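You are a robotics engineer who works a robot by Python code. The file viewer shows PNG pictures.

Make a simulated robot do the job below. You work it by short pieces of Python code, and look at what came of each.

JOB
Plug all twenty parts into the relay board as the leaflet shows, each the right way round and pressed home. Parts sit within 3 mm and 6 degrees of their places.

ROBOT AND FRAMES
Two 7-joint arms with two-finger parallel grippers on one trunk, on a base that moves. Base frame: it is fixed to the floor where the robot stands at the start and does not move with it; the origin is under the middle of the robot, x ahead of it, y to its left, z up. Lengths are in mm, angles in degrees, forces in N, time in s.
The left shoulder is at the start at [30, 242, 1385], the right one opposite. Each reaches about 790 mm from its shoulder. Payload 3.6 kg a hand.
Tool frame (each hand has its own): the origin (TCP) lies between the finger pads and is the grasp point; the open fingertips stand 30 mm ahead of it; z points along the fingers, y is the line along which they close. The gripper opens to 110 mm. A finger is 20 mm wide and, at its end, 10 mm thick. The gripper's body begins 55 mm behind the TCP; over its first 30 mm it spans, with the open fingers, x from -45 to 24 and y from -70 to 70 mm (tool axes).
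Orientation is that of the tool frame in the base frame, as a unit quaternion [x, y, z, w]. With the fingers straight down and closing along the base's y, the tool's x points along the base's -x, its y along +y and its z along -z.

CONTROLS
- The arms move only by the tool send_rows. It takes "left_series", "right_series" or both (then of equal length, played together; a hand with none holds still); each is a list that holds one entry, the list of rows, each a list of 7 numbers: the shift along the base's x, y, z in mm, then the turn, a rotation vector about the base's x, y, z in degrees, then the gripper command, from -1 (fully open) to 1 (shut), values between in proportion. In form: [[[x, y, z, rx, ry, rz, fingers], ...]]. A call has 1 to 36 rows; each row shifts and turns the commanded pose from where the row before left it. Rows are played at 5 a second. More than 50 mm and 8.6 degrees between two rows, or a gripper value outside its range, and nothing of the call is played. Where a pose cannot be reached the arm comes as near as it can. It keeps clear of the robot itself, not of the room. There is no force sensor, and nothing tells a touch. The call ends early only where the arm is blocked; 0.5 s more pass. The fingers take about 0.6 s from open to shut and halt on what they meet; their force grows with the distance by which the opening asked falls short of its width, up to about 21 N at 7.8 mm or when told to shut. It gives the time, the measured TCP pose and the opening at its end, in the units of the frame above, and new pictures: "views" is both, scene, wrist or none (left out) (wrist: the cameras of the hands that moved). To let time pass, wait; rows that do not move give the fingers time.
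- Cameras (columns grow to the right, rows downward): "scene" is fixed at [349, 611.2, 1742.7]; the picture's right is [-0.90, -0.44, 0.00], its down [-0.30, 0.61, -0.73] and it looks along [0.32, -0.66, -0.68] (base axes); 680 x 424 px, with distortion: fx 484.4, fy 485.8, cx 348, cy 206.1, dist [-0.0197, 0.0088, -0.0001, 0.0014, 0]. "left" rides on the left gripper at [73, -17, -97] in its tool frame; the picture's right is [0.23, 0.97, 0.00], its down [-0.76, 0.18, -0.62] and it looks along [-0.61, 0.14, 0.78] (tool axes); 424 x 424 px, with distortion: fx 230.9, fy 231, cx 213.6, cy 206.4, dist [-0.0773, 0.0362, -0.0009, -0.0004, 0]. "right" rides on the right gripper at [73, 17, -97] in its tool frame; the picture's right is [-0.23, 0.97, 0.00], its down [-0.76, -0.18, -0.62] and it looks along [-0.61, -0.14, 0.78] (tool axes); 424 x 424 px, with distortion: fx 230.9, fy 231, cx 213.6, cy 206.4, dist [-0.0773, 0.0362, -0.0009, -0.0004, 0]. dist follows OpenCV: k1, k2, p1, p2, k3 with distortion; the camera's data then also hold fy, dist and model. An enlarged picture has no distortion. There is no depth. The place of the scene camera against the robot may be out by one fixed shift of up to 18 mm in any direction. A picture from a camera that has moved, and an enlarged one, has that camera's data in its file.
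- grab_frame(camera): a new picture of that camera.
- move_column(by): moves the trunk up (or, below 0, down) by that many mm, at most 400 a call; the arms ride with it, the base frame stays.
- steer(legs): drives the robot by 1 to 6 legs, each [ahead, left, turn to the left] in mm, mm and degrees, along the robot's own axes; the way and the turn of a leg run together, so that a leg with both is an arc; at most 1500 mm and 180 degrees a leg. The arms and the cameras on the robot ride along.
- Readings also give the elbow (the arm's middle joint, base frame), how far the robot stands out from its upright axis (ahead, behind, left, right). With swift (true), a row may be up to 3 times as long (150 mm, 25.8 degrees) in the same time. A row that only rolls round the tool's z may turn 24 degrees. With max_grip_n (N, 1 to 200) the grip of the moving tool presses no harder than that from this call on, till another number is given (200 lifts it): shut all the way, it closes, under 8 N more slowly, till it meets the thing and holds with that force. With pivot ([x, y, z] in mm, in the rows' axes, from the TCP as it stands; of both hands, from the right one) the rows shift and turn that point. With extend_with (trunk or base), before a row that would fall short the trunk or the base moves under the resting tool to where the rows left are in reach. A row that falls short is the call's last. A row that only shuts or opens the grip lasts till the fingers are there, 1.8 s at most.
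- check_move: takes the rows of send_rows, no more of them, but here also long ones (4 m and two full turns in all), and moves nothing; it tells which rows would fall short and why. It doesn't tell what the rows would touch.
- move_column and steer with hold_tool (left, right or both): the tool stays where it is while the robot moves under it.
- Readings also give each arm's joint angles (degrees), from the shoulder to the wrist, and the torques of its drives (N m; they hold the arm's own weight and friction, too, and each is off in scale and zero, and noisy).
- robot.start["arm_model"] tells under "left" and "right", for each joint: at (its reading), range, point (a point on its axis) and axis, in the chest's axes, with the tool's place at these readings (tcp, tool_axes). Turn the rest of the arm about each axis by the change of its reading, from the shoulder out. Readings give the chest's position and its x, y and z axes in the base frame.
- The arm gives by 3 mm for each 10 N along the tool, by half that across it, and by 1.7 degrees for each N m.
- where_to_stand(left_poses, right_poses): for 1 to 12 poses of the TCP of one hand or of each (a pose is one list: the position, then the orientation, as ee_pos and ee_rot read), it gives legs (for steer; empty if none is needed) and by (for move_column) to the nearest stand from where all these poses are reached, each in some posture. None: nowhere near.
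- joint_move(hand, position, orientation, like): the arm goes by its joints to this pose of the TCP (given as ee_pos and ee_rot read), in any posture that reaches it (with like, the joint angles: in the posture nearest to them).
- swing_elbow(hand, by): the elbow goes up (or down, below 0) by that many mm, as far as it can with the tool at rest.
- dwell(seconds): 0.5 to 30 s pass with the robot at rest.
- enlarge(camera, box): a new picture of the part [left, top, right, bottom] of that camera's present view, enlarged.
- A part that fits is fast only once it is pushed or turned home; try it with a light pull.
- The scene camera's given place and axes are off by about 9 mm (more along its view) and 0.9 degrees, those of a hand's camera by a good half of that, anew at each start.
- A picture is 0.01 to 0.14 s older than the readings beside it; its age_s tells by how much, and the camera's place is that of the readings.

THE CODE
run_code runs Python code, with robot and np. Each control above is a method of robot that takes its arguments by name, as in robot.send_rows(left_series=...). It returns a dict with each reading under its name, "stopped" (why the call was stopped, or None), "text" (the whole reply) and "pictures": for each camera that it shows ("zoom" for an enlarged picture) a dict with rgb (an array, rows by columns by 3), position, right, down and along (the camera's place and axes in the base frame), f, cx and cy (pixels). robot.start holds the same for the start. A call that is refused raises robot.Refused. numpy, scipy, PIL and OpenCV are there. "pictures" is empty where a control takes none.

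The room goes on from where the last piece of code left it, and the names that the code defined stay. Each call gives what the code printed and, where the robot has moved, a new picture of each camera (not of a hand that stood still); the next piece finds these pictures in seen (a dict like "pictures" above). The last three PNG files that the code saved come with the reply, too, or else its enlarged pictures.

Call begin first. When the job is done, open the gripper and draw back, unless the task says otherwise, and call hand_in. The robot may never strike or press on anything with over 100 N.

Request:
begin()

```text
The code runs in /workdir/runs/start0.
time: 0.0
left_ee_pos: [346.0, -28.9, 1179.9]
left_ee_rot: [0.0, 1.0, 0.001, 0.0]
left_width: 109.9
left_joint angles: [86.5, 8.7, -87.5, 103.7, 122.9, -113.6, 132.2]
left_joint torques: [13.9, -0.57, 6.9, 0.3, 0.07, 0.03, -0.05]
left_elbow: [339.8, 261.6, 1355.8]
right_ee_pos: [158.0, -573.9, 1164.6]
right_ee_rot: [0.0, 1.0, 0.001, 0.0]
right_width: 109.8
right_joint angles: [76.2, 12.6, 89.0, 118.6, 56.9, 125.9, 5.6]
right_joint torques: [8.95, 1.55, -7.27, 1.64, 0.07, 0.09, 0.11]
right_elbow: [318.7, -338.2, 1305.5]
trunk travel left (down, up): [-498.0, 265.0]
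robot x, y, heading: [-1.4, 4.1, -0.2]
stands out: [416.0, 287.0, 313.0, 644.0]
chest position: [11.4, -1.1, 1385.8]
chest axes: [[0.9996, 0.0, -0.0287], [0.0, 1.0, 0.0002], [0.0287, -0.0002, 0.9996]]
at 0 s; pictures: scene, right, left
```

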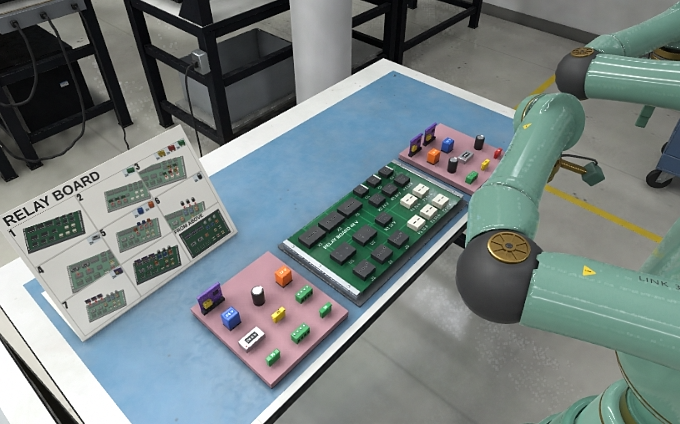

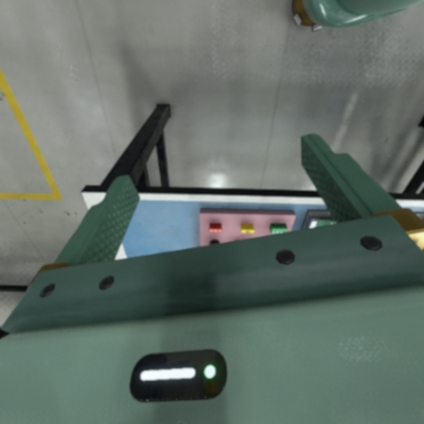

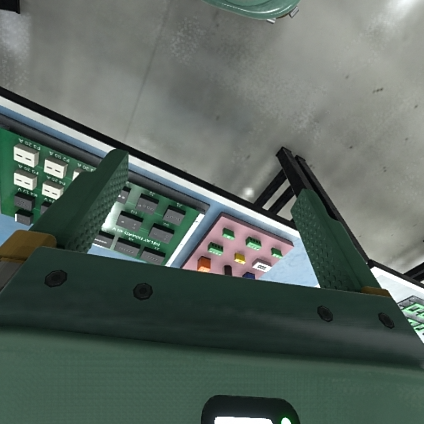

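```python
import numpy as np, cv2, time, os
from PIL import Image
print(robot.start.keys())
print(robot.start['arm_model'])
print({k:{kk:(vv if kk!='rgb' else vv.shape) for kk,vv in v.items()} for k,v in robot.start['pictures'].items()})
r=robot.enlarge(camera='scene', box=[0,115,240,345])
z=r['pictures']['zoom']
print({k:(v if k!='rgb' else v.shape) for k,v in z.items()})
print(r['text'])
Image.fromarray(z['rgb']).save('leaf.png')
r=robot.enlarge(camera='scene', box=[270,150,480,315])
Image.fromarray(r['pictures']['zoom']['rgb']).save('board.png')
```

```text
dict_keys(['stopped', 'text', 'time', 'left_ee_pos', 'left_ee_rot', 'left_width', 'left_joint angles', 'left_joint torques', 'left_elbow', 'right_ee_pos', 'right_ee_rot', 'right_width', 'right_joint angles', 'right_joint torques', 'right_elbow', 'trunk travel left (down, up)', 'robot x, y, heading', 'stands out', 'chest position', 'chest axes', 'pictures', 'arm_model'])
{'left': {'at': [86.54, 8.68, -87.48, 103.68, 122.95, -113.65, 132.23], 'range': [[-66.0, 170.0], [-23.0, 147.0], [-147.0, 147.0], [2.0, 144.0], [-164.0, 164.0], [-164.0, 164.0], [-172.0, 172.0]], 'point': [[19.5, 173.9, 0.2], [19.5, 242.0, 0.2], [111.8, 256.1, -5.4], [331.8, 260.3, -17.3], [353.0, 166.0, -14.3], [336.4, -28.9, -4.9], [338.0, -28.9, -59.9]], 'axis': [[0.0, -1.0, 0.0002], [0.06, 0.0002, 0.9982], [-0.9868, -0.1509, 0.0593], [-0.0533, -0.0437, -0.9976], [0.0846, 0.9953, -0.0481], [-0.6556, 0.5816, 0.4816], [-0.0287, -0.0001, 0.9996]], 'slides': [False, False, False, False, False, False, False], 'tcp': [341.9, -28.9, -194.8], 'tool_axes': [[-0.9996, -0.0005, -0.0287], [-0.0005, 1.0, 0.0001], [0.0287, 0.0001, -0.9996]]}, 'right': {'at': [76.16, 12.59, 89.01, 118.57, 56.9, 125.93, 5.64], 'range': [[-66.0, 170.0], [-23.0, 147.0], [-147.0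, 147.0], [2.0, 144.0], [-164.0, 164.0], [-164.0, 164.0], [-172.0, 172.0]], 'point': [[19.5, -173.4, 0.3], [19.5, -241.4, 0.3], [108.2, -261.9, -21.5], [309.1, -337.9, -70.4], [271.9, -426.5, -59.5], [147.5, -573.9, -25.8], [149.0, -573.9, -80.8]], 'axis': [[0.0, -1.0, 0.0002], [-0.2388, -0.0002, -0.9711], [0.9477, -0.218, -0.233], [-0.2424, -0.0171, -0.97], [-0.6355, -0.7527, 0.172], [0.0994, -0.862, -0.4971], [0.0287, -0.0005, -0.9996]], 'slides': [False, False, False, False, False, False, False], 'tcp': [152.9, -574.0, -215.8], 'tool_axes': [[-0.9996, 0.0001, -0.0287], [0.0001, 1.0, -0.0005], [0.0287, -0.0005, -0.9996]]}}
{'scene': {'position': array([ 349. ,  611.2, 1742.7]), 'right': array([-0.8974, -0.4413,  0.    ]), 'down': array([-0.3014,  0.613 , -0.7303]), 'along': array([ 0.3223, -0.6554, -0.6831]), 'f': 484.4, 'cx': 348.0, 'cy': 206.1, 'fy': 485.8, 'dist': array([-0.0197,  0.0088, -0.0001,  0.0014,  0.    ]), 'model': 'radial', 'age_s': 0.026, 'rgb': (424, 680, 3)}, 'right': {'position': array([  85.7, -557.7, 1261.9]), 'right': array([2.262e-01, 9.741e-01, 2.000e-04]), 'down': array([ 0.7617, -0.177 ,  0.6232]), 'along': array([ 0.6071, -0.1408, -0.7821]), 'f': 230.9, 'cx': 213.6, 'cy': 206.4, 'fy': 231.0, 'dist': array([-0.0773,  0.0362, -0.0009, -0.0004,  0.    ]), 'model': 'radial', 'age_s': 0.046, 'rgb': (424, 424, 3)}, 'left': {'position': array([ 273.8,  -46.9, 1278.3]), 'right': array([-0.2285,  0.9735,  0.001 ]), 'down': array([0.7627, 0.1785, 0.6215]), 'along': array([ 0.605 ,  0.1428, -0.7834]), 'f': 230.9, 'cx': 213.6, 'cy': 206.4, 'fy': 231.0, 'dist': array([-0.0773,  0.0362, -0.0009, -0.0004,  0.    ]), 'model': 'radial', 'age_s': 0.041, 'rgb': (424, 424, 3)}}
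{'position': array([ 349. ,  611.2, 1742.7]), 'right': array([-0.8974, -0.4413,  0.    ]), 'down': array([-0.3014,  0.613 , -0.7303]), 'along': array([ 0.3223, -0.6554, -0.6831]), 'f': 884.6, 'cx': 647.0, 'cy': 167.5, 'age_s': 0.026, 'rgb': (423, 680, 3)}
1.83 times; it has an f, cx and cy of its own
at 0 s; pictures: leaf.png, board.png
```

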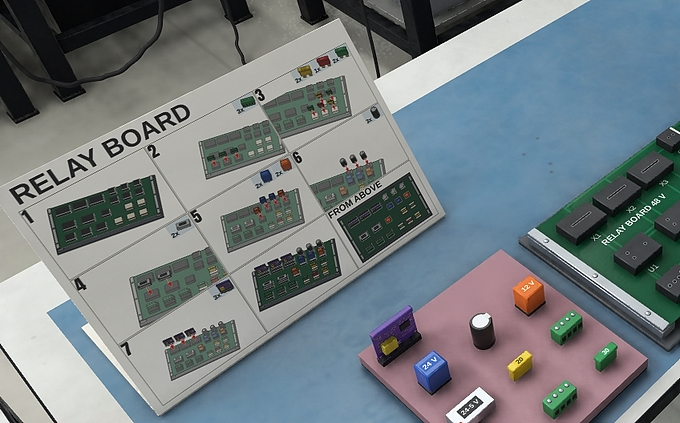

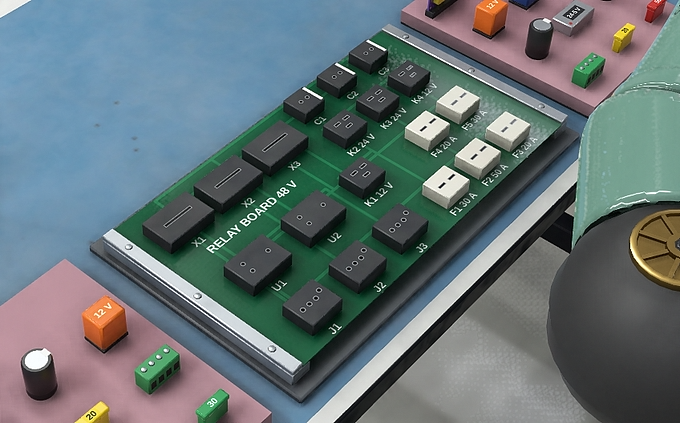

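```python
def zoom(cam, box, name=None, sc=1):
    r=robot.enlarge(camera=cam, box=[float(b) for b in box])
    z=r['pictures']['zoom']
    if name:
        im=Image.fromarray(z['rgb'])
        if sc!=1: im=im.resize((int(im.width*sc),int(im.height*sc)),Image.BICUBIC)
        im.save(name)
    return z
z=zoom('scene',[100,135,213,206],'a.png',2)
z=zoom('scene',[125,190,238,261],'b.png',2)
z=zoom('scene',[125,215,238,286],'c.png',2)
```

```text
at 0 s; pictures: a.png, b.png, c.png
```

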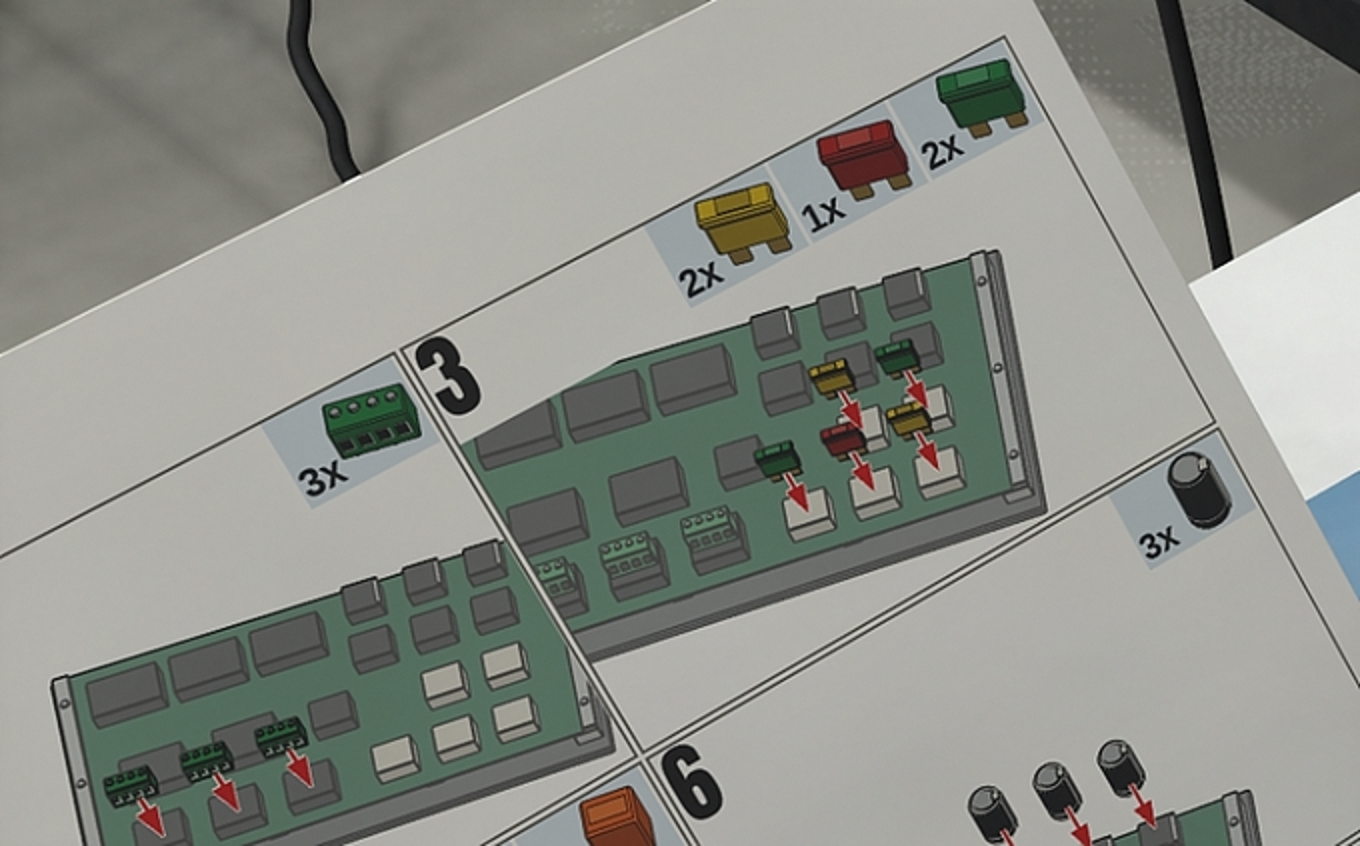

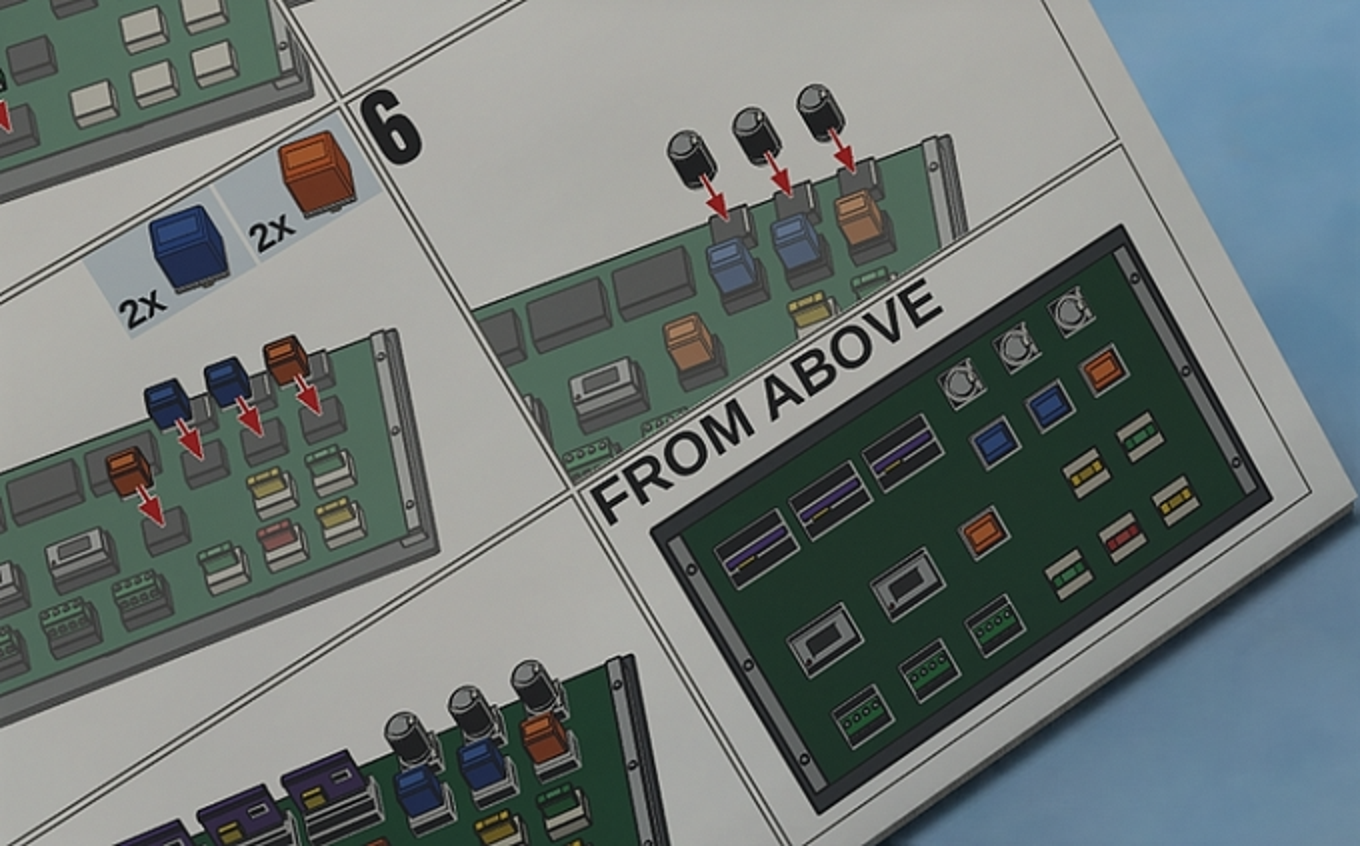

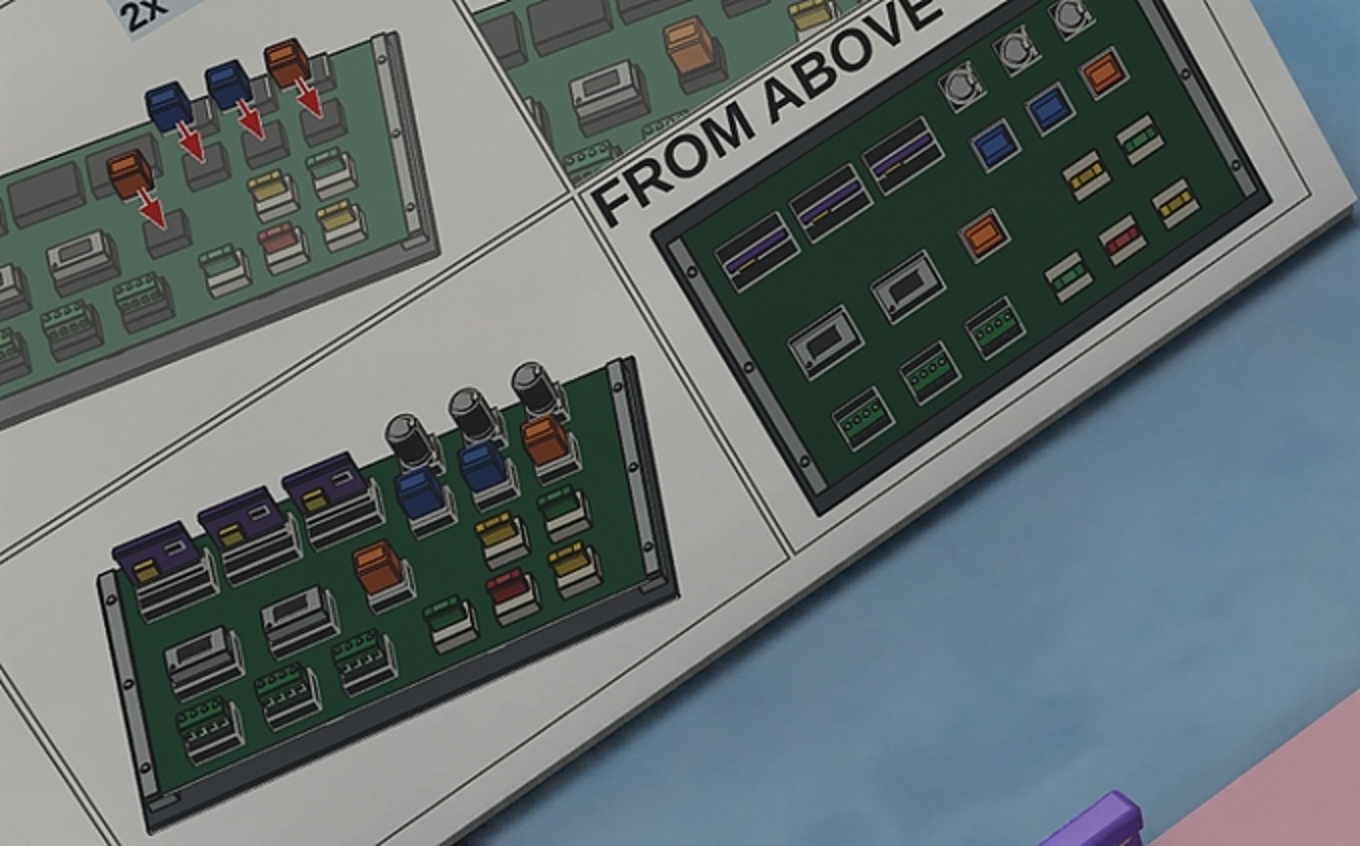

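```python
z=zoom('scene',[30,230,143,301],'a.png',2)
z=zoom('scene',[50,265,163,336],'b.png',2)
z=zoom('scene',[0,190,113,261],'c.png',2)
```

```text
at 0 s; pictures: a.png, b.png, c.png
```

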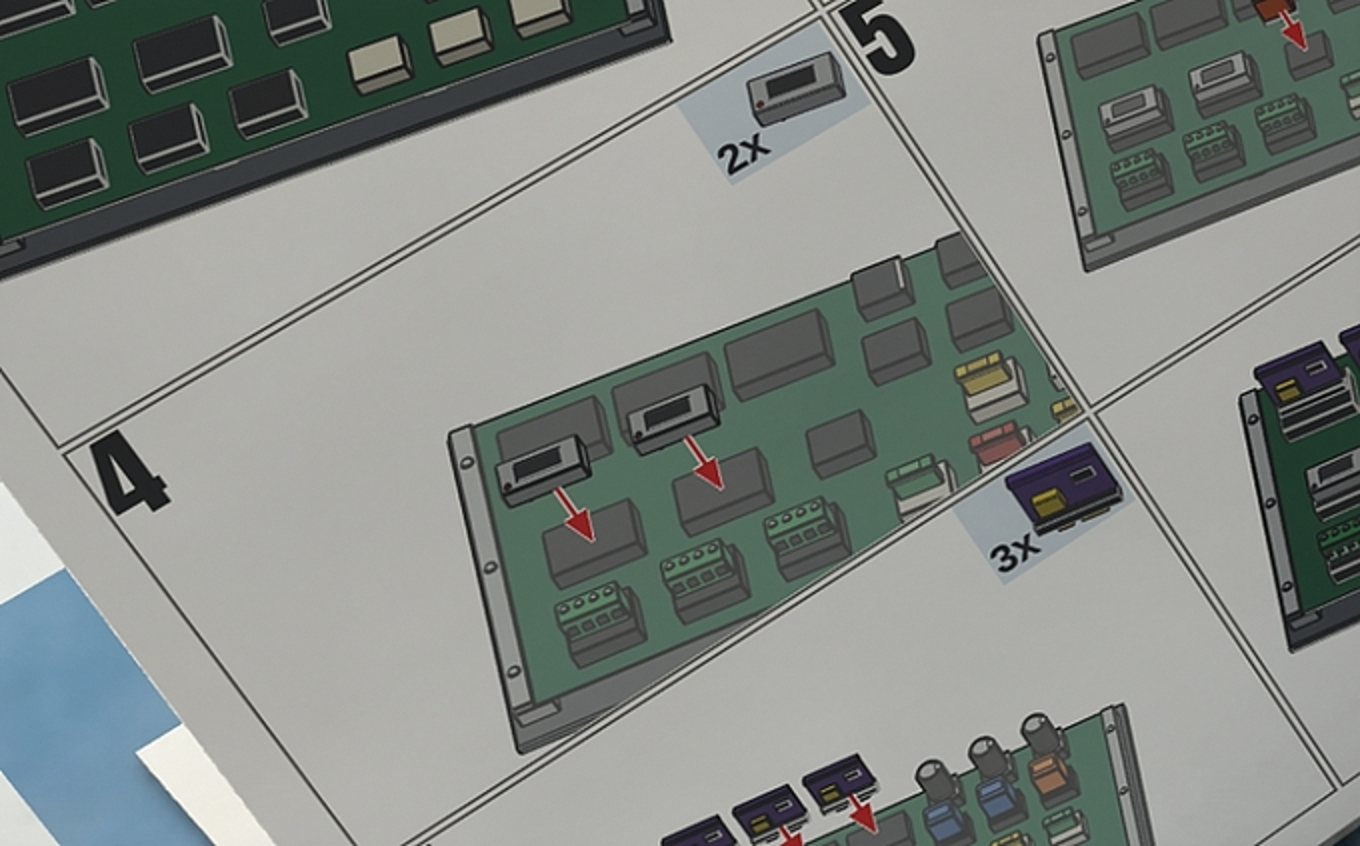

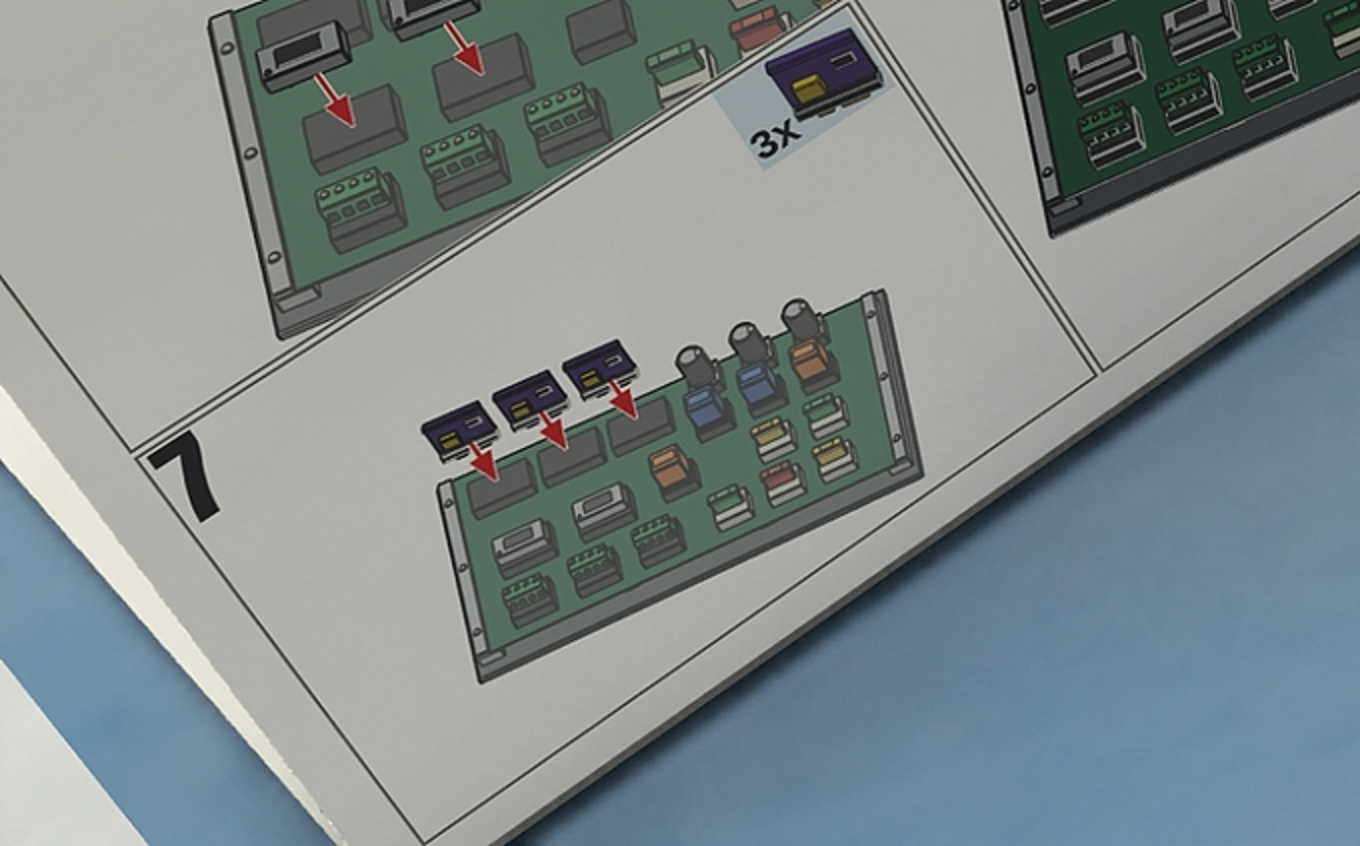

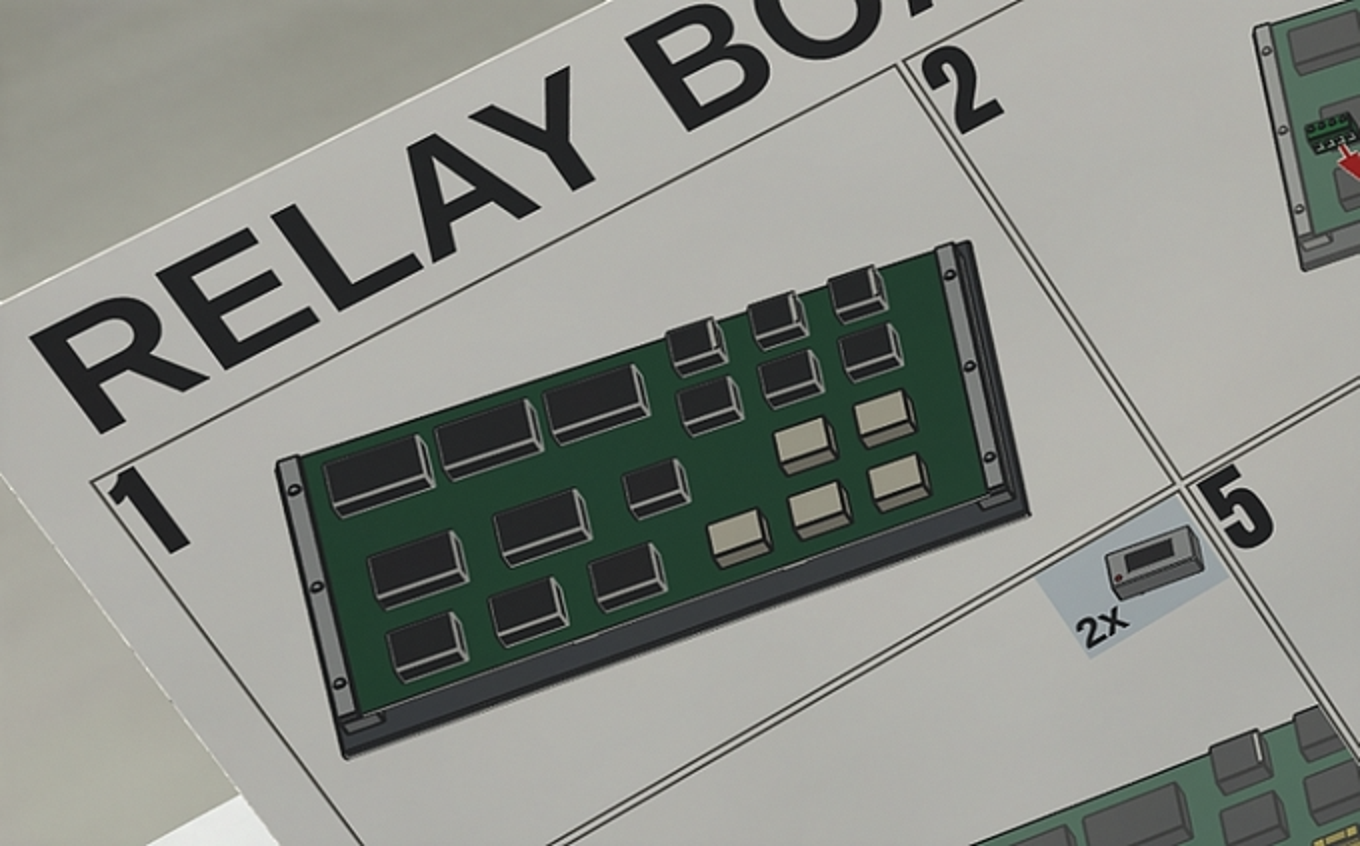

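```python
z=zoom('scene',[185,255,345,325],'a.png',2)
z=zoom('scene',[200,300,345,390],'b.png',2)
z=zoom('scene',[395,120,510,195],'c.png',2)
```

```text
at 0 s; pictures: a.png, b.png, c.png
```

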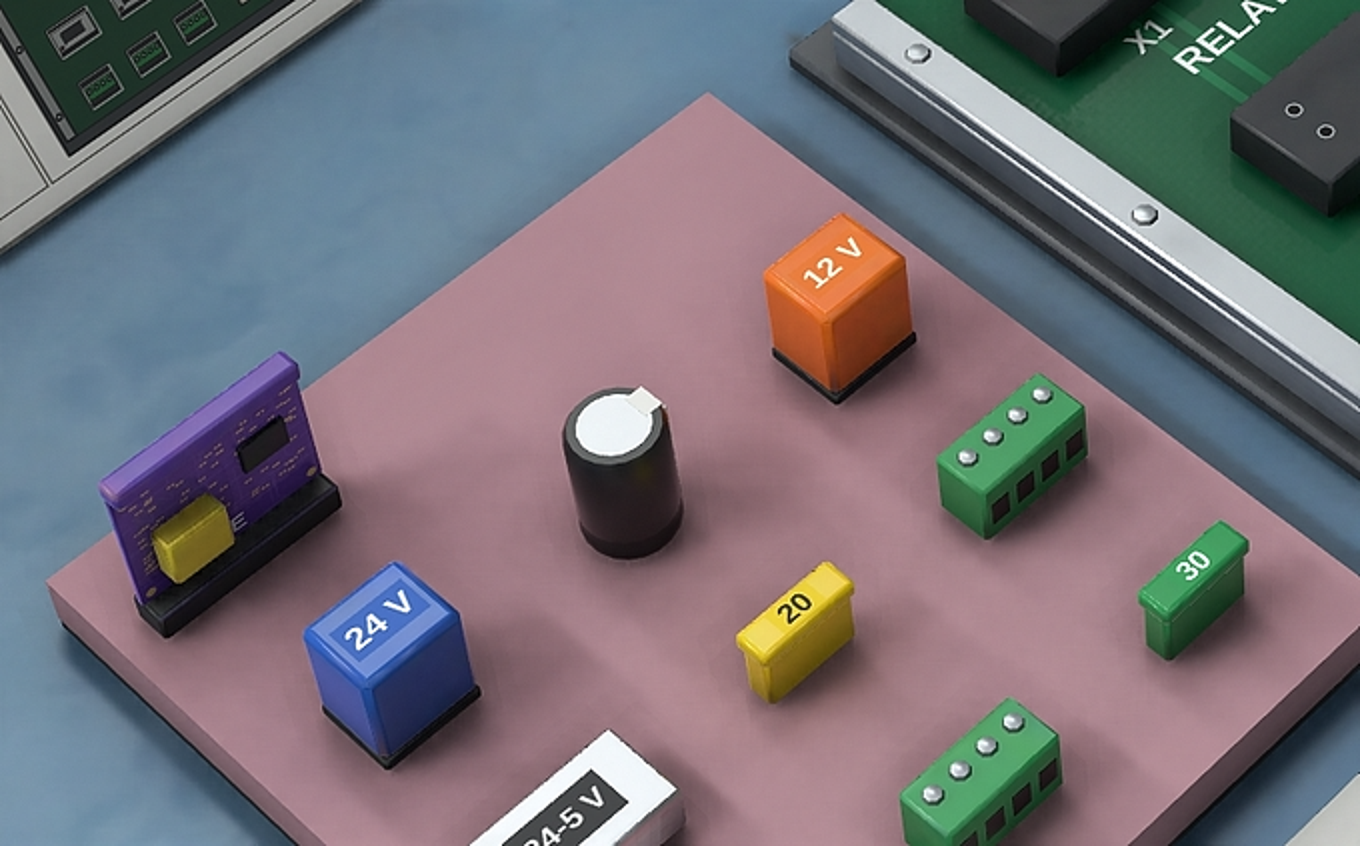

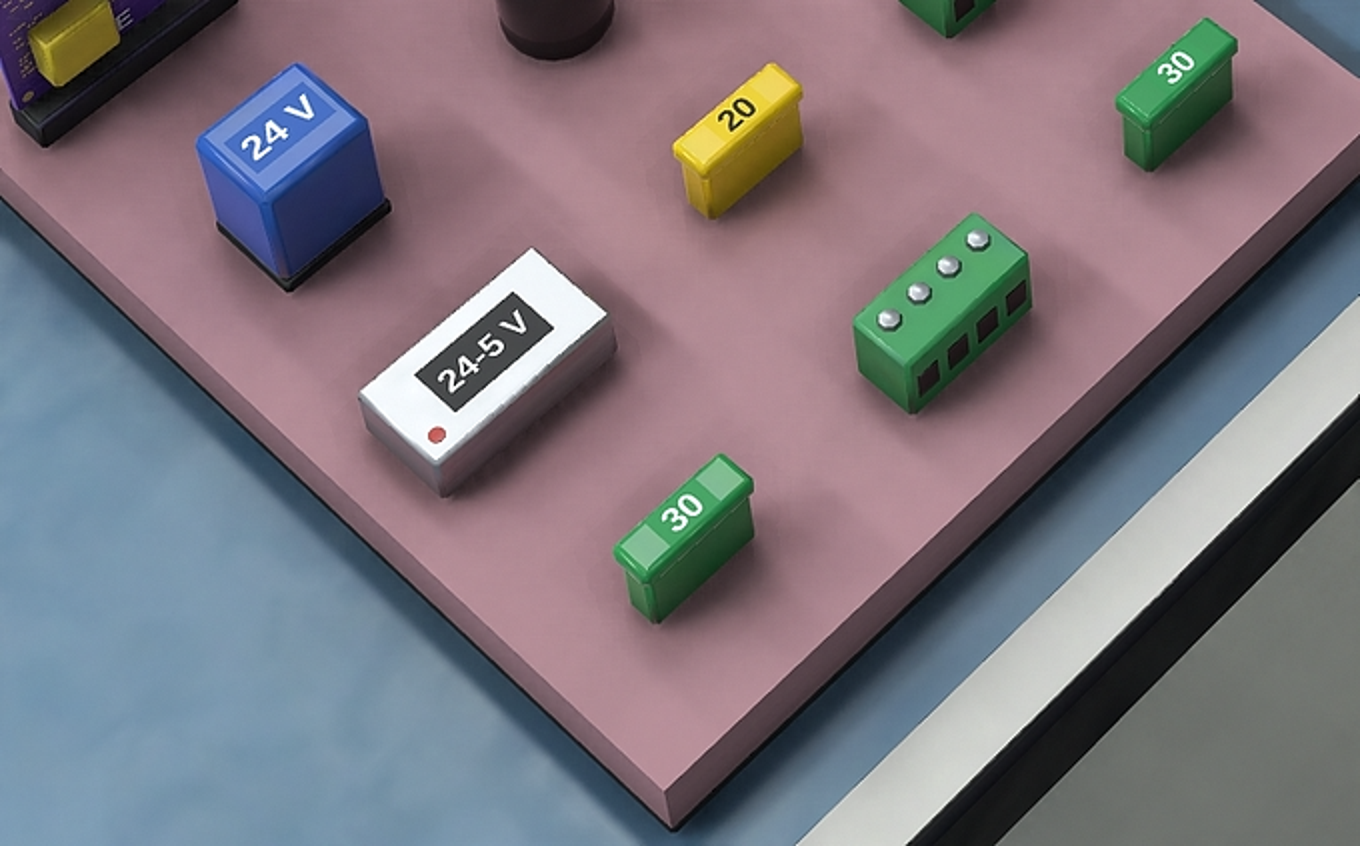

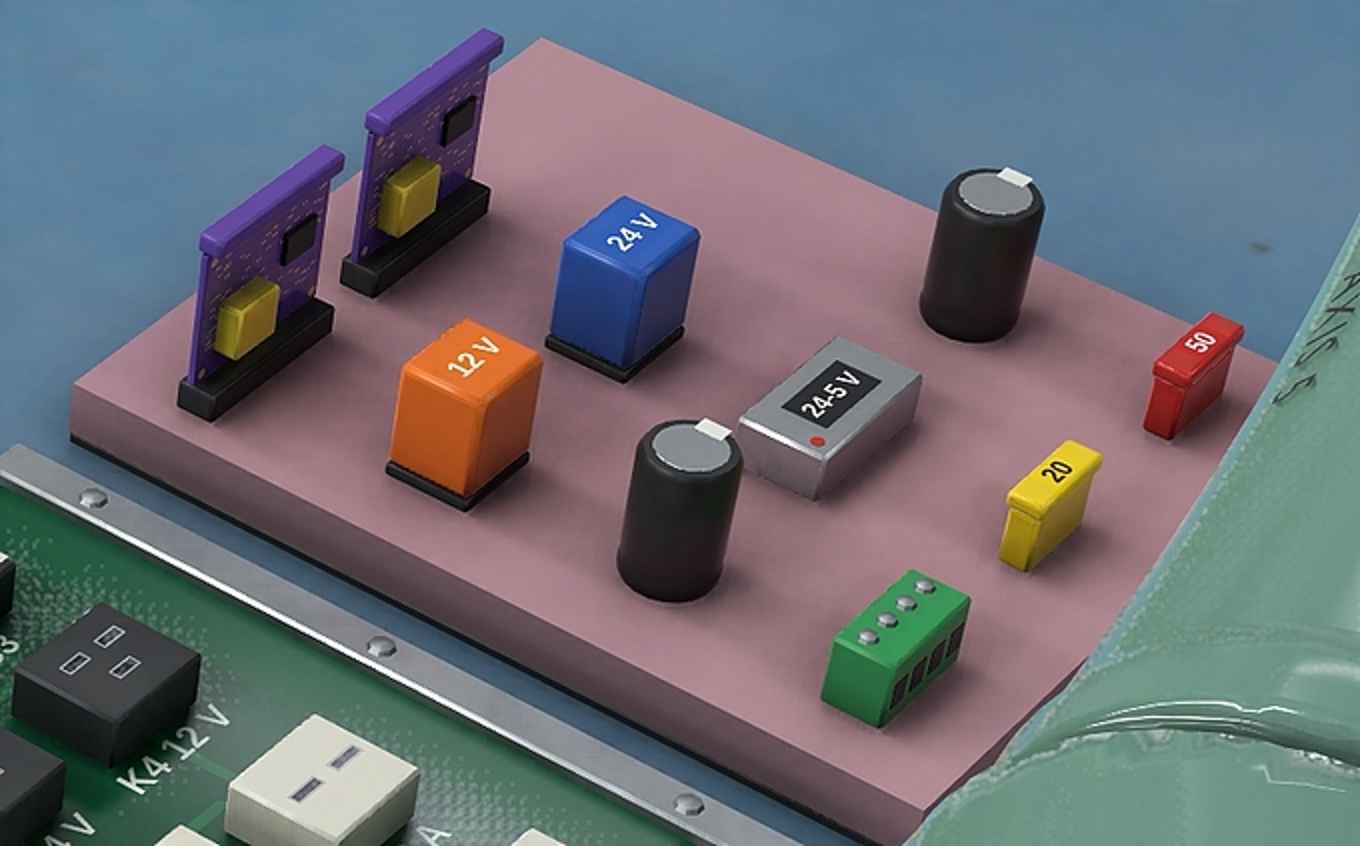

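```python
from scipy.spatial.transform import Rotation as Rot
np.set_printoptions(precision=2,suppress=True,linewidth=160)
def ray(p,u,v):
    f=p['f']; fy=p.get('fy',f)
    if 'dist' in p:
        K=np.array([[f,0,p['cx']],[0,fy,p['cy']],[0,0,1]])
        x,y=cv2.undistortPoints(np.array([[[u,v]]],float),K,np.array(p['dist']))[0,0]
    else:
        x=(u-p['cx'])/f; y=(v-p['cy'])/fy
    d=np.array(p['along'])+x*np.array(p['right'])+y*np.array(p['down'])
    return np.array(p['position'],float), d/np.linalg.norm(d)
def tri(rs):
    A=np.zeros((3,3));b=np.zeros(3)
    for o,d in rs:
        M=np.eye(3)-np.outer(d,d);A+=M;b+=M@o
    X=np.linalg.solve(A,b)
    return X,[np.linalg.norm(np.cross(X-o,d)) for o,d in rs]
def onz(p,u,v,z):
    o,d=ray(p,u,v); return o+d*(z-o[2])/d[2]
P=robot.start['pictures']
S=P['scene'];L=P['left'];Rr=P['right']
print(tri([ray(S,271,385),ray(L,292,243)]))
print(tri([ray(S,347,313),ray(L,223,213)]))
print(tri([ray(S,283,272),ray(L,204,261)]))
print(tri([ray(S,498,150),ray(Rr,215,227)]))
print(robot.start['text'])
```

```text
(array([683.4 , 273.31, 845.63]), [np.float64(0.9578313265307843), np.float64(0.9578313265306618)])
(array([622.99,  59.09, 845.51]), [np.float64(0.10542702355653709), np.float64(0.1054270235568586)])
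(array([792.44,  44.01, 869.94]), [np.float64(5.46223522174909), np.float64(5.462235221749255)])
(array([ 460.44, -642.73,  867.29]), [np.float64(5.854602491736659), np.float64(5.854602491736552)])
time: 0.0
left_ee_pos: [346.0, -28.9, 1179.9]
left_ee_rot: [0.0, 1.0, 0.001, 0.0]
left_width: 109.9
left_joint angles: [86.5, 8.7, -87.5, 103.7, 122.9, -113.6, 132.2]
left_joint torques: [13.9, -0.57, 6.9, 0.3, 0.07, 0.03, -0.05]
left_elbow: [339.8, 261.6, 1355.8]
right_ee_pos: [158.0, -573.9, 1164.6]
right_ee_rot: [0.0, 1.0, 0.001, 0.0]
right_width: 109.8
right_joint angles: [76.2, 12.6, 89.0, 118.6, 56.9, 125.9, 5.6]
right_joint torques: [8.95, 1.55, -7.27, 1.64, 0.07, 0.09, 0.11]
right_elbow: [318.7, -338.2, 1305.5]
trunk travel left (down, up): [-498.0, 265.0]
robot x, y, heading: [-1.4, 4.1, -0.2]
stands out: [416.0, 287.0, 313.0, 644.0]
chest position: [11.4, -1.1, 1385.8]
chest axes: [[0.9996, 0.0, -0.0287], [0.0, 1.0, 0.0002], [0.0287, -0.0002, 0.9996]]
at 0 s; pictures: none, as the robot has not moved
```

```python
for n,(u,v,z) in dict(Ltray_fl=(271,385,845),Ltray_fr=(347,313,845),Ltray_bl=(190,307,845),Ltray_br=(268,251,845),
   board_fl=(359,303,845),board_fr=(464,197,845),board_bl=(283,242,845),board_br=(392,162,845),
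   Rtray_bl=(400,153,845),Rtray_br=(439,123,845),Rtray_fl=(474,190,845),table_far=(385,59,825),table_front=(340,345,825),table_front2=(270,420,825),leaf_r=(237,231,825),leaf_l=(83,341,825)).items():
    print(n,onz(S,u,v,z))
```

```text
Ltray_fl [682.71 273.63 845.  ]
Ltray_fr [623.24  58.7  845.  ]
Ltray_bl [943.76 199.6  845.  ]
Ltray_br [878.57 -17.44 845.  ]
board_fl [610.87  23.08 845.  ]
board_fr [ 500.57 -424.83  845.  ]
board_bl [861.18 -59.57 845.  ]
board_br [ 739.29 -481.99  845.  ]
Rtray_bl [ 734.3  -534.28  845.  ]
Rtray_br [ 679.18 -745.16  845.  ]
Rtray_fl [ 483.63 -465.86  845.  ]
table_far [ 1035.2  -1128.28   825.  ]
table_front [607.08 125.25 825.  ]
table_front2 [654.03 325.94 825.  ]
leaf_r [1002.17  -54.33  825.  ]
leaf_l [1107.17  362.8   825.  ]
at 0 s; pictures: none, as the robot has not moved
```

```python
for z in (0,100,200,300):
    print(z,onz(L,255,20,z),onz(L,295,12,z),onz(Rr,315,28,z),onz(Rr,370,22,z))
print('leg feet',onz(L,283,152,0),onz(Rr,163,106,0))
th=np.radians(-15); n=np.array([np.cos(th),np.sin(th),0]); t=np.array([-np.sin(th),np.cos(th),0])
def Rdown(yaw):
    # yaw=0: tool x = -base x, tool y=+base y
    return Rot.from_euler('z',yaw,degrees=True)*Rot.from_quat([0,1,0,0])
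def pose(a,b,z,yaw):
    p=a*n+b*t; return [p[0],p[1],z]+list(Rdown(yaw-15).as_quat())
for ly,ry in ((0,0),(90,-90),(-90,90)):
    lp=[pose(610,420,900,ly),pose(830,420,900,ly),pose(820,140,900,ly),pose(620,140,900,ly),pose(690,-230,900,ly),pose(820,-120,900,ly)]
    rp=[pose(610,-520,900,ry),pose(830,-520,900,ry),pose(820,50,900,ry),pose(620,20,900,ry),pose(620,-230,900,ry)]
    r=robot.where_to_stand(left_poses=lp,right_poses=rp)
    print(ly,ry,r['text'])
z=zoom('scene',[480,260,680,424],'a.png',1)
```

```text
0 [199.84 124.66   0.  ] [132.99 284.65   0.  ] [ 183.42 -118.24    0.  ] [216.2  116.09   0.  ]
100 [205.62 111.24 100.  ] [144.01 258.71 100.  ] [ 175.68 -153.06  100.  ] [205.86  62.7  100.  ]
200 [211.41  97.81 200.  ] [155.02 232.77 200.  ] [ 167.93 -187.89  200.  ] [195.52   9.3  200.  ]
300 [217.2   84.39 300.  ] [166.04 206.84 300.  ] [ 160.19 -222.72  300.  ] [185.18 -44.09 300.  ]
leg feet [760.11 497.01   0.  ] [ 348.98 -891.28    0.  ]
0 0 legs: None
by: None
90 -90 legs: None
by: None
-90 90 legs: None
by: None
at 0 s; pictures: scene, a.png
```

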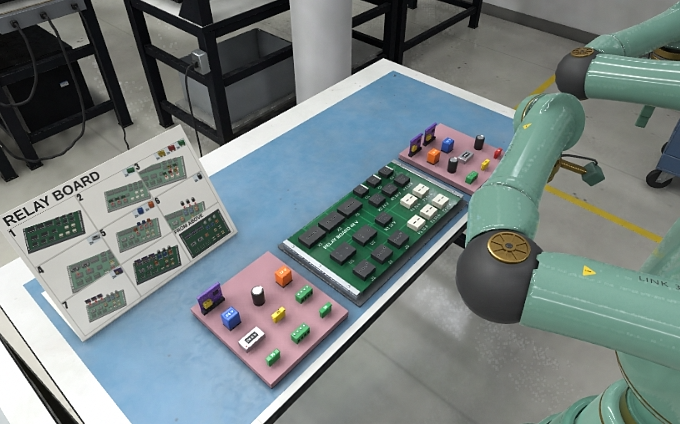

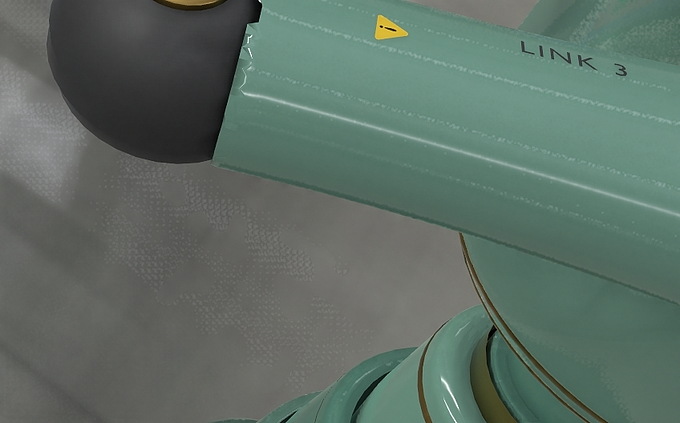

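```python
AM=robot.start['arm_model']
def fk(hand,q,full=False):
    m=AM[hand]; R=np.eye(3); p=np.zeros(3); pts=[];axs=[]
    for i in range(7):
        a=np.array(m['axis'][i]); a=a/np.linalg.norm(a); c=np.array(m['point'][i])
        pts.append(R@c+p); axs.append(R@a)
        Ri=Rot.from_rotvec(a*np.radians(q[i]-m['at'][i])).as_matrix()
        p=R@(c-Ri@c)+p; R=R@Ri
    T=R@np.array(m['tcp'])+p; Rt=R@np.array(m['tool_axes']).T
    return (T,Rt,np.array(pts),np.array(axs)) if full else (T,Rt)
for ly in (0,90,-90):
    for name,lp in dict(tray=[pose(610,420,900,ly),pose(830,420,900,ly),pose(620,250,900,ly),pose(830,250,900,ly)],
        tray_board=[pose(610,420,900,ly),pose(830,420,900,ly),pose(820,140,900,ly),pose(620,140,900,ly)],
        far=[pose(610,420,900,ly),pose(620,140,900,ly),pose(690,-230,900,ly)],
        board=[pose(820,140,900,ly),pose(620,140,900,ly),pose(620,-230,900,ly),pose(820,-230,900,ly)]).items():
        r=robot.where_to_stand(left_poses=lp)
        print(ly,name,r['text'].replace('\n',' '))
```

```text
0 tray legs: [[375.0, 0.0, 0.0]] by: -200.0
0 tray_board legs: [[375.0, -75.0, 0.0], [0.0, 0.0, -15.0]] by: -100.0
0 far legs: [[300.0, -225.0, 0.0]] by: -200.0
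0 board legs: [[300.0, -375.0, 0.0], [0.0, 0.0, -15.0]] by: -100.0
90 tray legs: [[375.0, 0.0, 0.0]] by: -200.0
90 tray_board legs: [[375.0, -75.0, 0.0]] by: -200.0
90 far legs: [[300.0, -225.0, 0.0]] by: -200.0
90 board legs: [[225.0, -300.0, 0.0], [0.0, 0.0, -15.0]] by: -300.0
-90 tray legs: [[375.0, 0.0, 0.0]] by: -200.0
-90 tray_board legs: [[375.0, -75.0, 0.0]] by: -200.0
-90 far legs: [[300.0, -225.0, 0.0]] by: -200.0
-90 board legs: [[225.0, -300.0, 0.0], [0.0, 0.0, -15.0]] by: -300.0
at 0 s; pictures: scene
```

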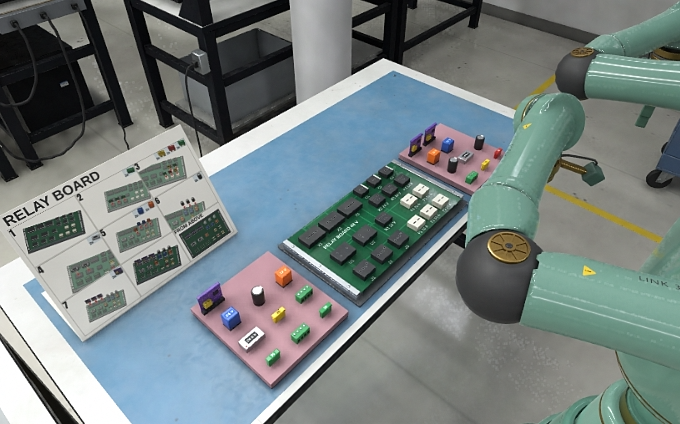

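```python
def ik(hand,T,Rt,q0,iters=60,margin=3):
    rg=np.array(AM[hand]['range']); lo=rg[:,0]+margin; hi=rg[:,1]-margin
    q=np.clip(np.array(q0,float),lo,hi)
    for it in range(iters):
        p,R,pts,axs=fk(hand,q,True)
        e=np.r_[T-p,200*Rot.from_matrix(Rt@R.T).as_rotvec()]
        if np.linalg.norm(e)<0.3: return q,True
        J=np.vstack([np.cross(axs,p-pts).T,200*axs.T])
        free=np.ones(7,bool)
        for _ in range(3):
            Jf=J*free
            dq=Jf.T@np.linalg.solve(Jf@Jf.T+50*np.eye(6),e)
            blk=((q<=lo+1e-6)&(dq<0))|((q>=hi-1e-6)&(dq>0))
            if not (blk&free).any(): break
            free&=~blk
        dq=np.degrees(dq); m=np.abs(dq).max()
        if m>20: dq*=20/m
        q=np.clip(q+dq,lo,hi)
    return q,False
import time
t0=time.time()
for dz in (-200,-300):
  for yaw in (0,90,-90):
    print('dz',dz,'yaw',yaw)
    for x in (550,500,450,400,350,300):
        s=''
        q=AM['left']['at']
        for y in range(500,-301,-50):
            T=np.array([x-11,y,dz]);Rt=Rdown(yaw).as_matrix()
            q2,ok=ik('left',T,Rt,q,30)
            if ok:q=q2
            s+=(' %4d'%q2[6] if ok else '    .')
        print(x,s)
print(time.time()-t0)
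```

```text
dz -200 yaw 0
550    34   46   56   64   71   77   82   86   88   89   88   81    .    .    .    .    .
500    44   54   63   71   78   85   90   95   98  100  101  100   95    .    .    .    .
450    49   58   67   76   84   92   98  103  107  110  112  111  109    .    .    .    .
400    50   60   70   80   89   98  105  111  116  119  121  122  120  117    .    .    .
350    50   61   72   83   94  104  113  120  125  129  131  132  131  128    .    .    .
300    49   60   71   84   97  110  120  129  135  139  141  142  141  138    .    .    .
dz -200 yaw 90
550   121  132  141  148  155  161  166  169  168  169  168  165    .    .    .    .    .
500   130  140  148  156  163  169  168  168  168  168  169  168    .    .    .    .    .
450   135  145  153  162  169  168  168  168  168  168  168  169    .    .    .    .    .
400   138  148  157  166  168  168  168  168  168  168  168  169    .    .    .    .    .
350   140  150  160  169  168    .    .    .    .  169  168    .    .    .    .    .    .
300   140  151  162  169    .    .    .    .    .  168  169    .    .    .    .    .    .
dz -200 yaw -90
550   -52  -38  -27  -18  -11   -5    0    3    4    4    1   -7    .    .    .    .    .
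500   -39  -29  -20  -11   -4    2    7   12   15   17   17   14    8    .    .    .    .
450   -35  -25  -16   -7    1    8   15   20   24   26   28   27   24    .    .    .    .
400   -36  -25  -15   -4    5   14   21   28   32   36   37   37   36   32    .    .    .
350   -39  -27  -15   -3    8   19   28   36   41   45   47   47   46   43    .    .    .
300   -42  -31  -18   -4   10   24   36   45   51   55   57   58   56   54    .    .    .
dz -300 yaw 0
550    22   35   45   53   61   67   72   76   79   79   77    .    .    .    .    .    .
500    34   44   53   61   69   76   82   87   90   92   93   91   84    .    .    .    .
450    39   48   58   67   75   83   90   96  100  103  105  104  102    .    .    .    .
400    41   51   61   71   80   89   97  104  109  113  115  115  114  110    .    .    .
350    41   52   63   74   85   95  105  112  118  123  125  126  125  122    .    .    .
300    41   52   64   77   89  101  112  121  128  133  136  136  135  133    .    .    .
dz -300 yaw 90
550   111  123  133  141  148  154  159  163  166  167  166    .    .    .    .    .    .
500   121  131  140  148  156  163  169  168  168  168  169  168    .    .    .    .    .
450   127  136  146  154  163  169  168  168  168  168  168  169    .    .    .    .    .
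400   130  140  150  159  169  168    .    .    .    .    .  169    .    .    .    .    .
350   131  142  152  163  169    .    .    .    .    .    .    .    .    .    .    .    .
300   131  142  154  166    .    .    .    .    .    .    .    .    .    .    .    .    .
dz -300 yaw -90
550   -66  -53  -42  -34  -26  -20  -15  -11   -9   -8  -11    .    .    .    .    .    .
500   -53  -43  -34  -25  -17  -10   -4    0    3    5    5    2   -4    .    .    .    .
450   -48  -38  -29  -20  -11   -3    3    8   13   16   17   16   13    .    .    .    .
400   -47  -36  -26  -16   -6    2   10   17   22   26   28   28   26   21    .    .    .
350   -47  -36  -25  -14   -2    7   17   25   31   35   38   38   37   34    .    .    .
300   -49  -37  -25  -12    0   13   24   33   41   46   48   49   48   45    .    .    .
8.246295928955078
at 0 s; pictures: none, as the robot has not moved
```

```python
r=robot.move_column(by=-200)
print(r['text'])
```

```text
time: 3.2
left_ee_pos: [346.9, -28.9, 979.7]
left_ee_rot: [0.0, 1.0, 0.001, 0.0]
left_width: 109.9
left_joint angles: [116.6, 4.8, -108.5, 111.7, 124.5, -80.7, 124.8]
left_joint torques: [12.56, 1.57, 6.27, -2.16, -0.1, 0.04, -0.08]
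left_elbow: [373.4, 240.8, 1271.2]
right_ee_pos: [157.0, -572.9, 965.7]
right_ee_rot: [0.0, 1.0, 0.001, 0.0]
right_width: 109.8
right_joint angles: [84.2, 17.7, 91.4, 121.7, 56.9, 123.9, -1.8]
right_joint torques: [7.41, 1.53, -6.97, 1.09, 0.22, 0.06, 0.11]
right_elbow: [348.8, -367.2, 1113.6]
trunk travel left (down, up): [-298.0, 465.0]
robot x, y, heading: [-1.5, 4.1, -0.2]
stands out: [438.0, 287.0, 309.0, 644.0]
chest position: [53.0, -0.7, 1186.8]
chest axes: [[0.9891, 0.0, -0.1475], [0.0, 1.0, 0.0001], [0.1475, -0.0001, 0.9891]]
at 3 s; pictures: scene, right, left
```

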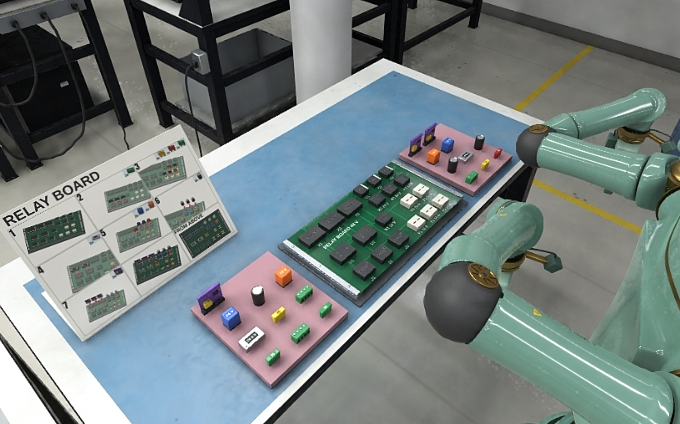

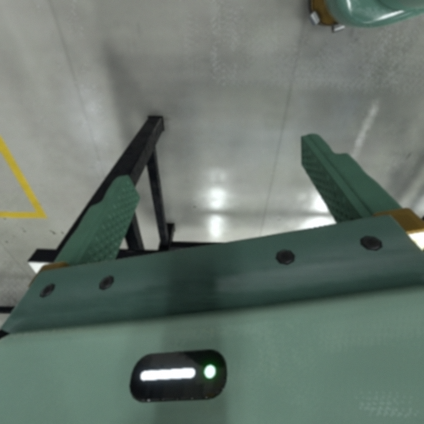

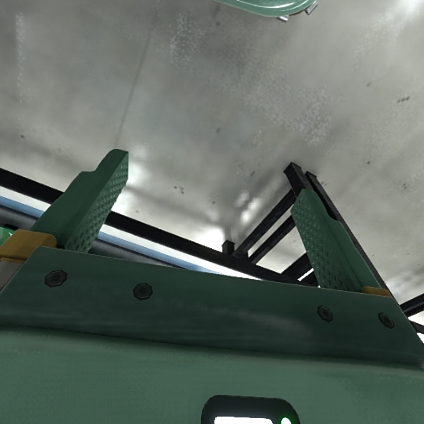

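```python
ST={'r':r}
GR={'left':-1.0,'right':-1.0}
CMD={}
def upd(r):
    ST['r']=r; return r
def cur(h):
    r=ST['r']; return np.array(r[h+'_ee_pos'],float),Rot.from_quat(r[h+'_ee_rot'])
def mkrows(p0,R0,p1,R1,g,step=40,astep=7,nmin=1):
    dp=np.array(p1,float)-p0; rv=np.degrees((R1*R0.inv()).as_rotvec())
    k=int(max(nmin,np.ceil(np.linalg.norm(dp)/step),np.ceil(np.linalg.norm(rv)/astep)))
    return [list(dp/k)+list(rv/k)+[g] for _ in range(k)]
p0,R0=cur('right')
R1=Rot.from_euler('x',45,degrees=True)*Rdown(90)
rows=mkrows(p0,R0,[250,-600,1020],R1,-1)
print(robot.check_move(right_series=[rows])['text'])
```

```text
every row is in reach
at 3 s; pictures: scene
```

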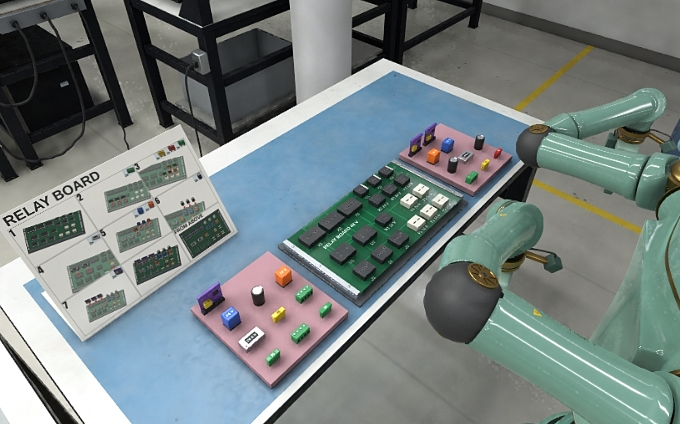

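```python
r=upd(robot.send_rows(right_series=[rows]))
print(r['text'])
```

```text
time: 6.7
left_ee_pos: [347.0, -28.2, 979.0]
left_ee_rot: [0.0, 1.0, 0.001, 0.0]
left_width: 109.9
left_joint angles: [116.5, 4.9, -108.5, 111.7, 124.5, -80.8, 124.7]
left_joint torques: [13.07, 1.29, 6.42, -1.79, 0.01, -0.03, -0.1]
left_elbow: [372.1, 242.0, 1273.5]
right_ee_pos: [252.0, -602.2, 1018.7]
right_ee_rot: [-0.653, 0.655, 0.269, 0.27]
right_width: 109.8
right_joint angles: [131.2, 44.1, 114.7, 69.6, -5.8, 130.6, -51.7]
right_joint torques: [7.76, -8.49, -3.77, -2.98, 0.07, 0.44, 0.15]
right_elbow: [252.6, -478.5, 1283.2]
right joints allow a turn about the tool's z of: [260.0, -150.0]
trunk travel left (down, up): [-298.0, 465.0]
robot x, y, heading: [-1.4, 4.1, -0.2]
stands out: [439.0, 287.0, 309.0, 792.0]
chest position: [54.2, 1.0, 1186.0]
chest axes: [[0.9889, 0.0, -0.1483], [0.0, 1.0, 0.0001], [0.1483, -0.0001, 0.9889]]
at 7 s; pictures: scene, right
```

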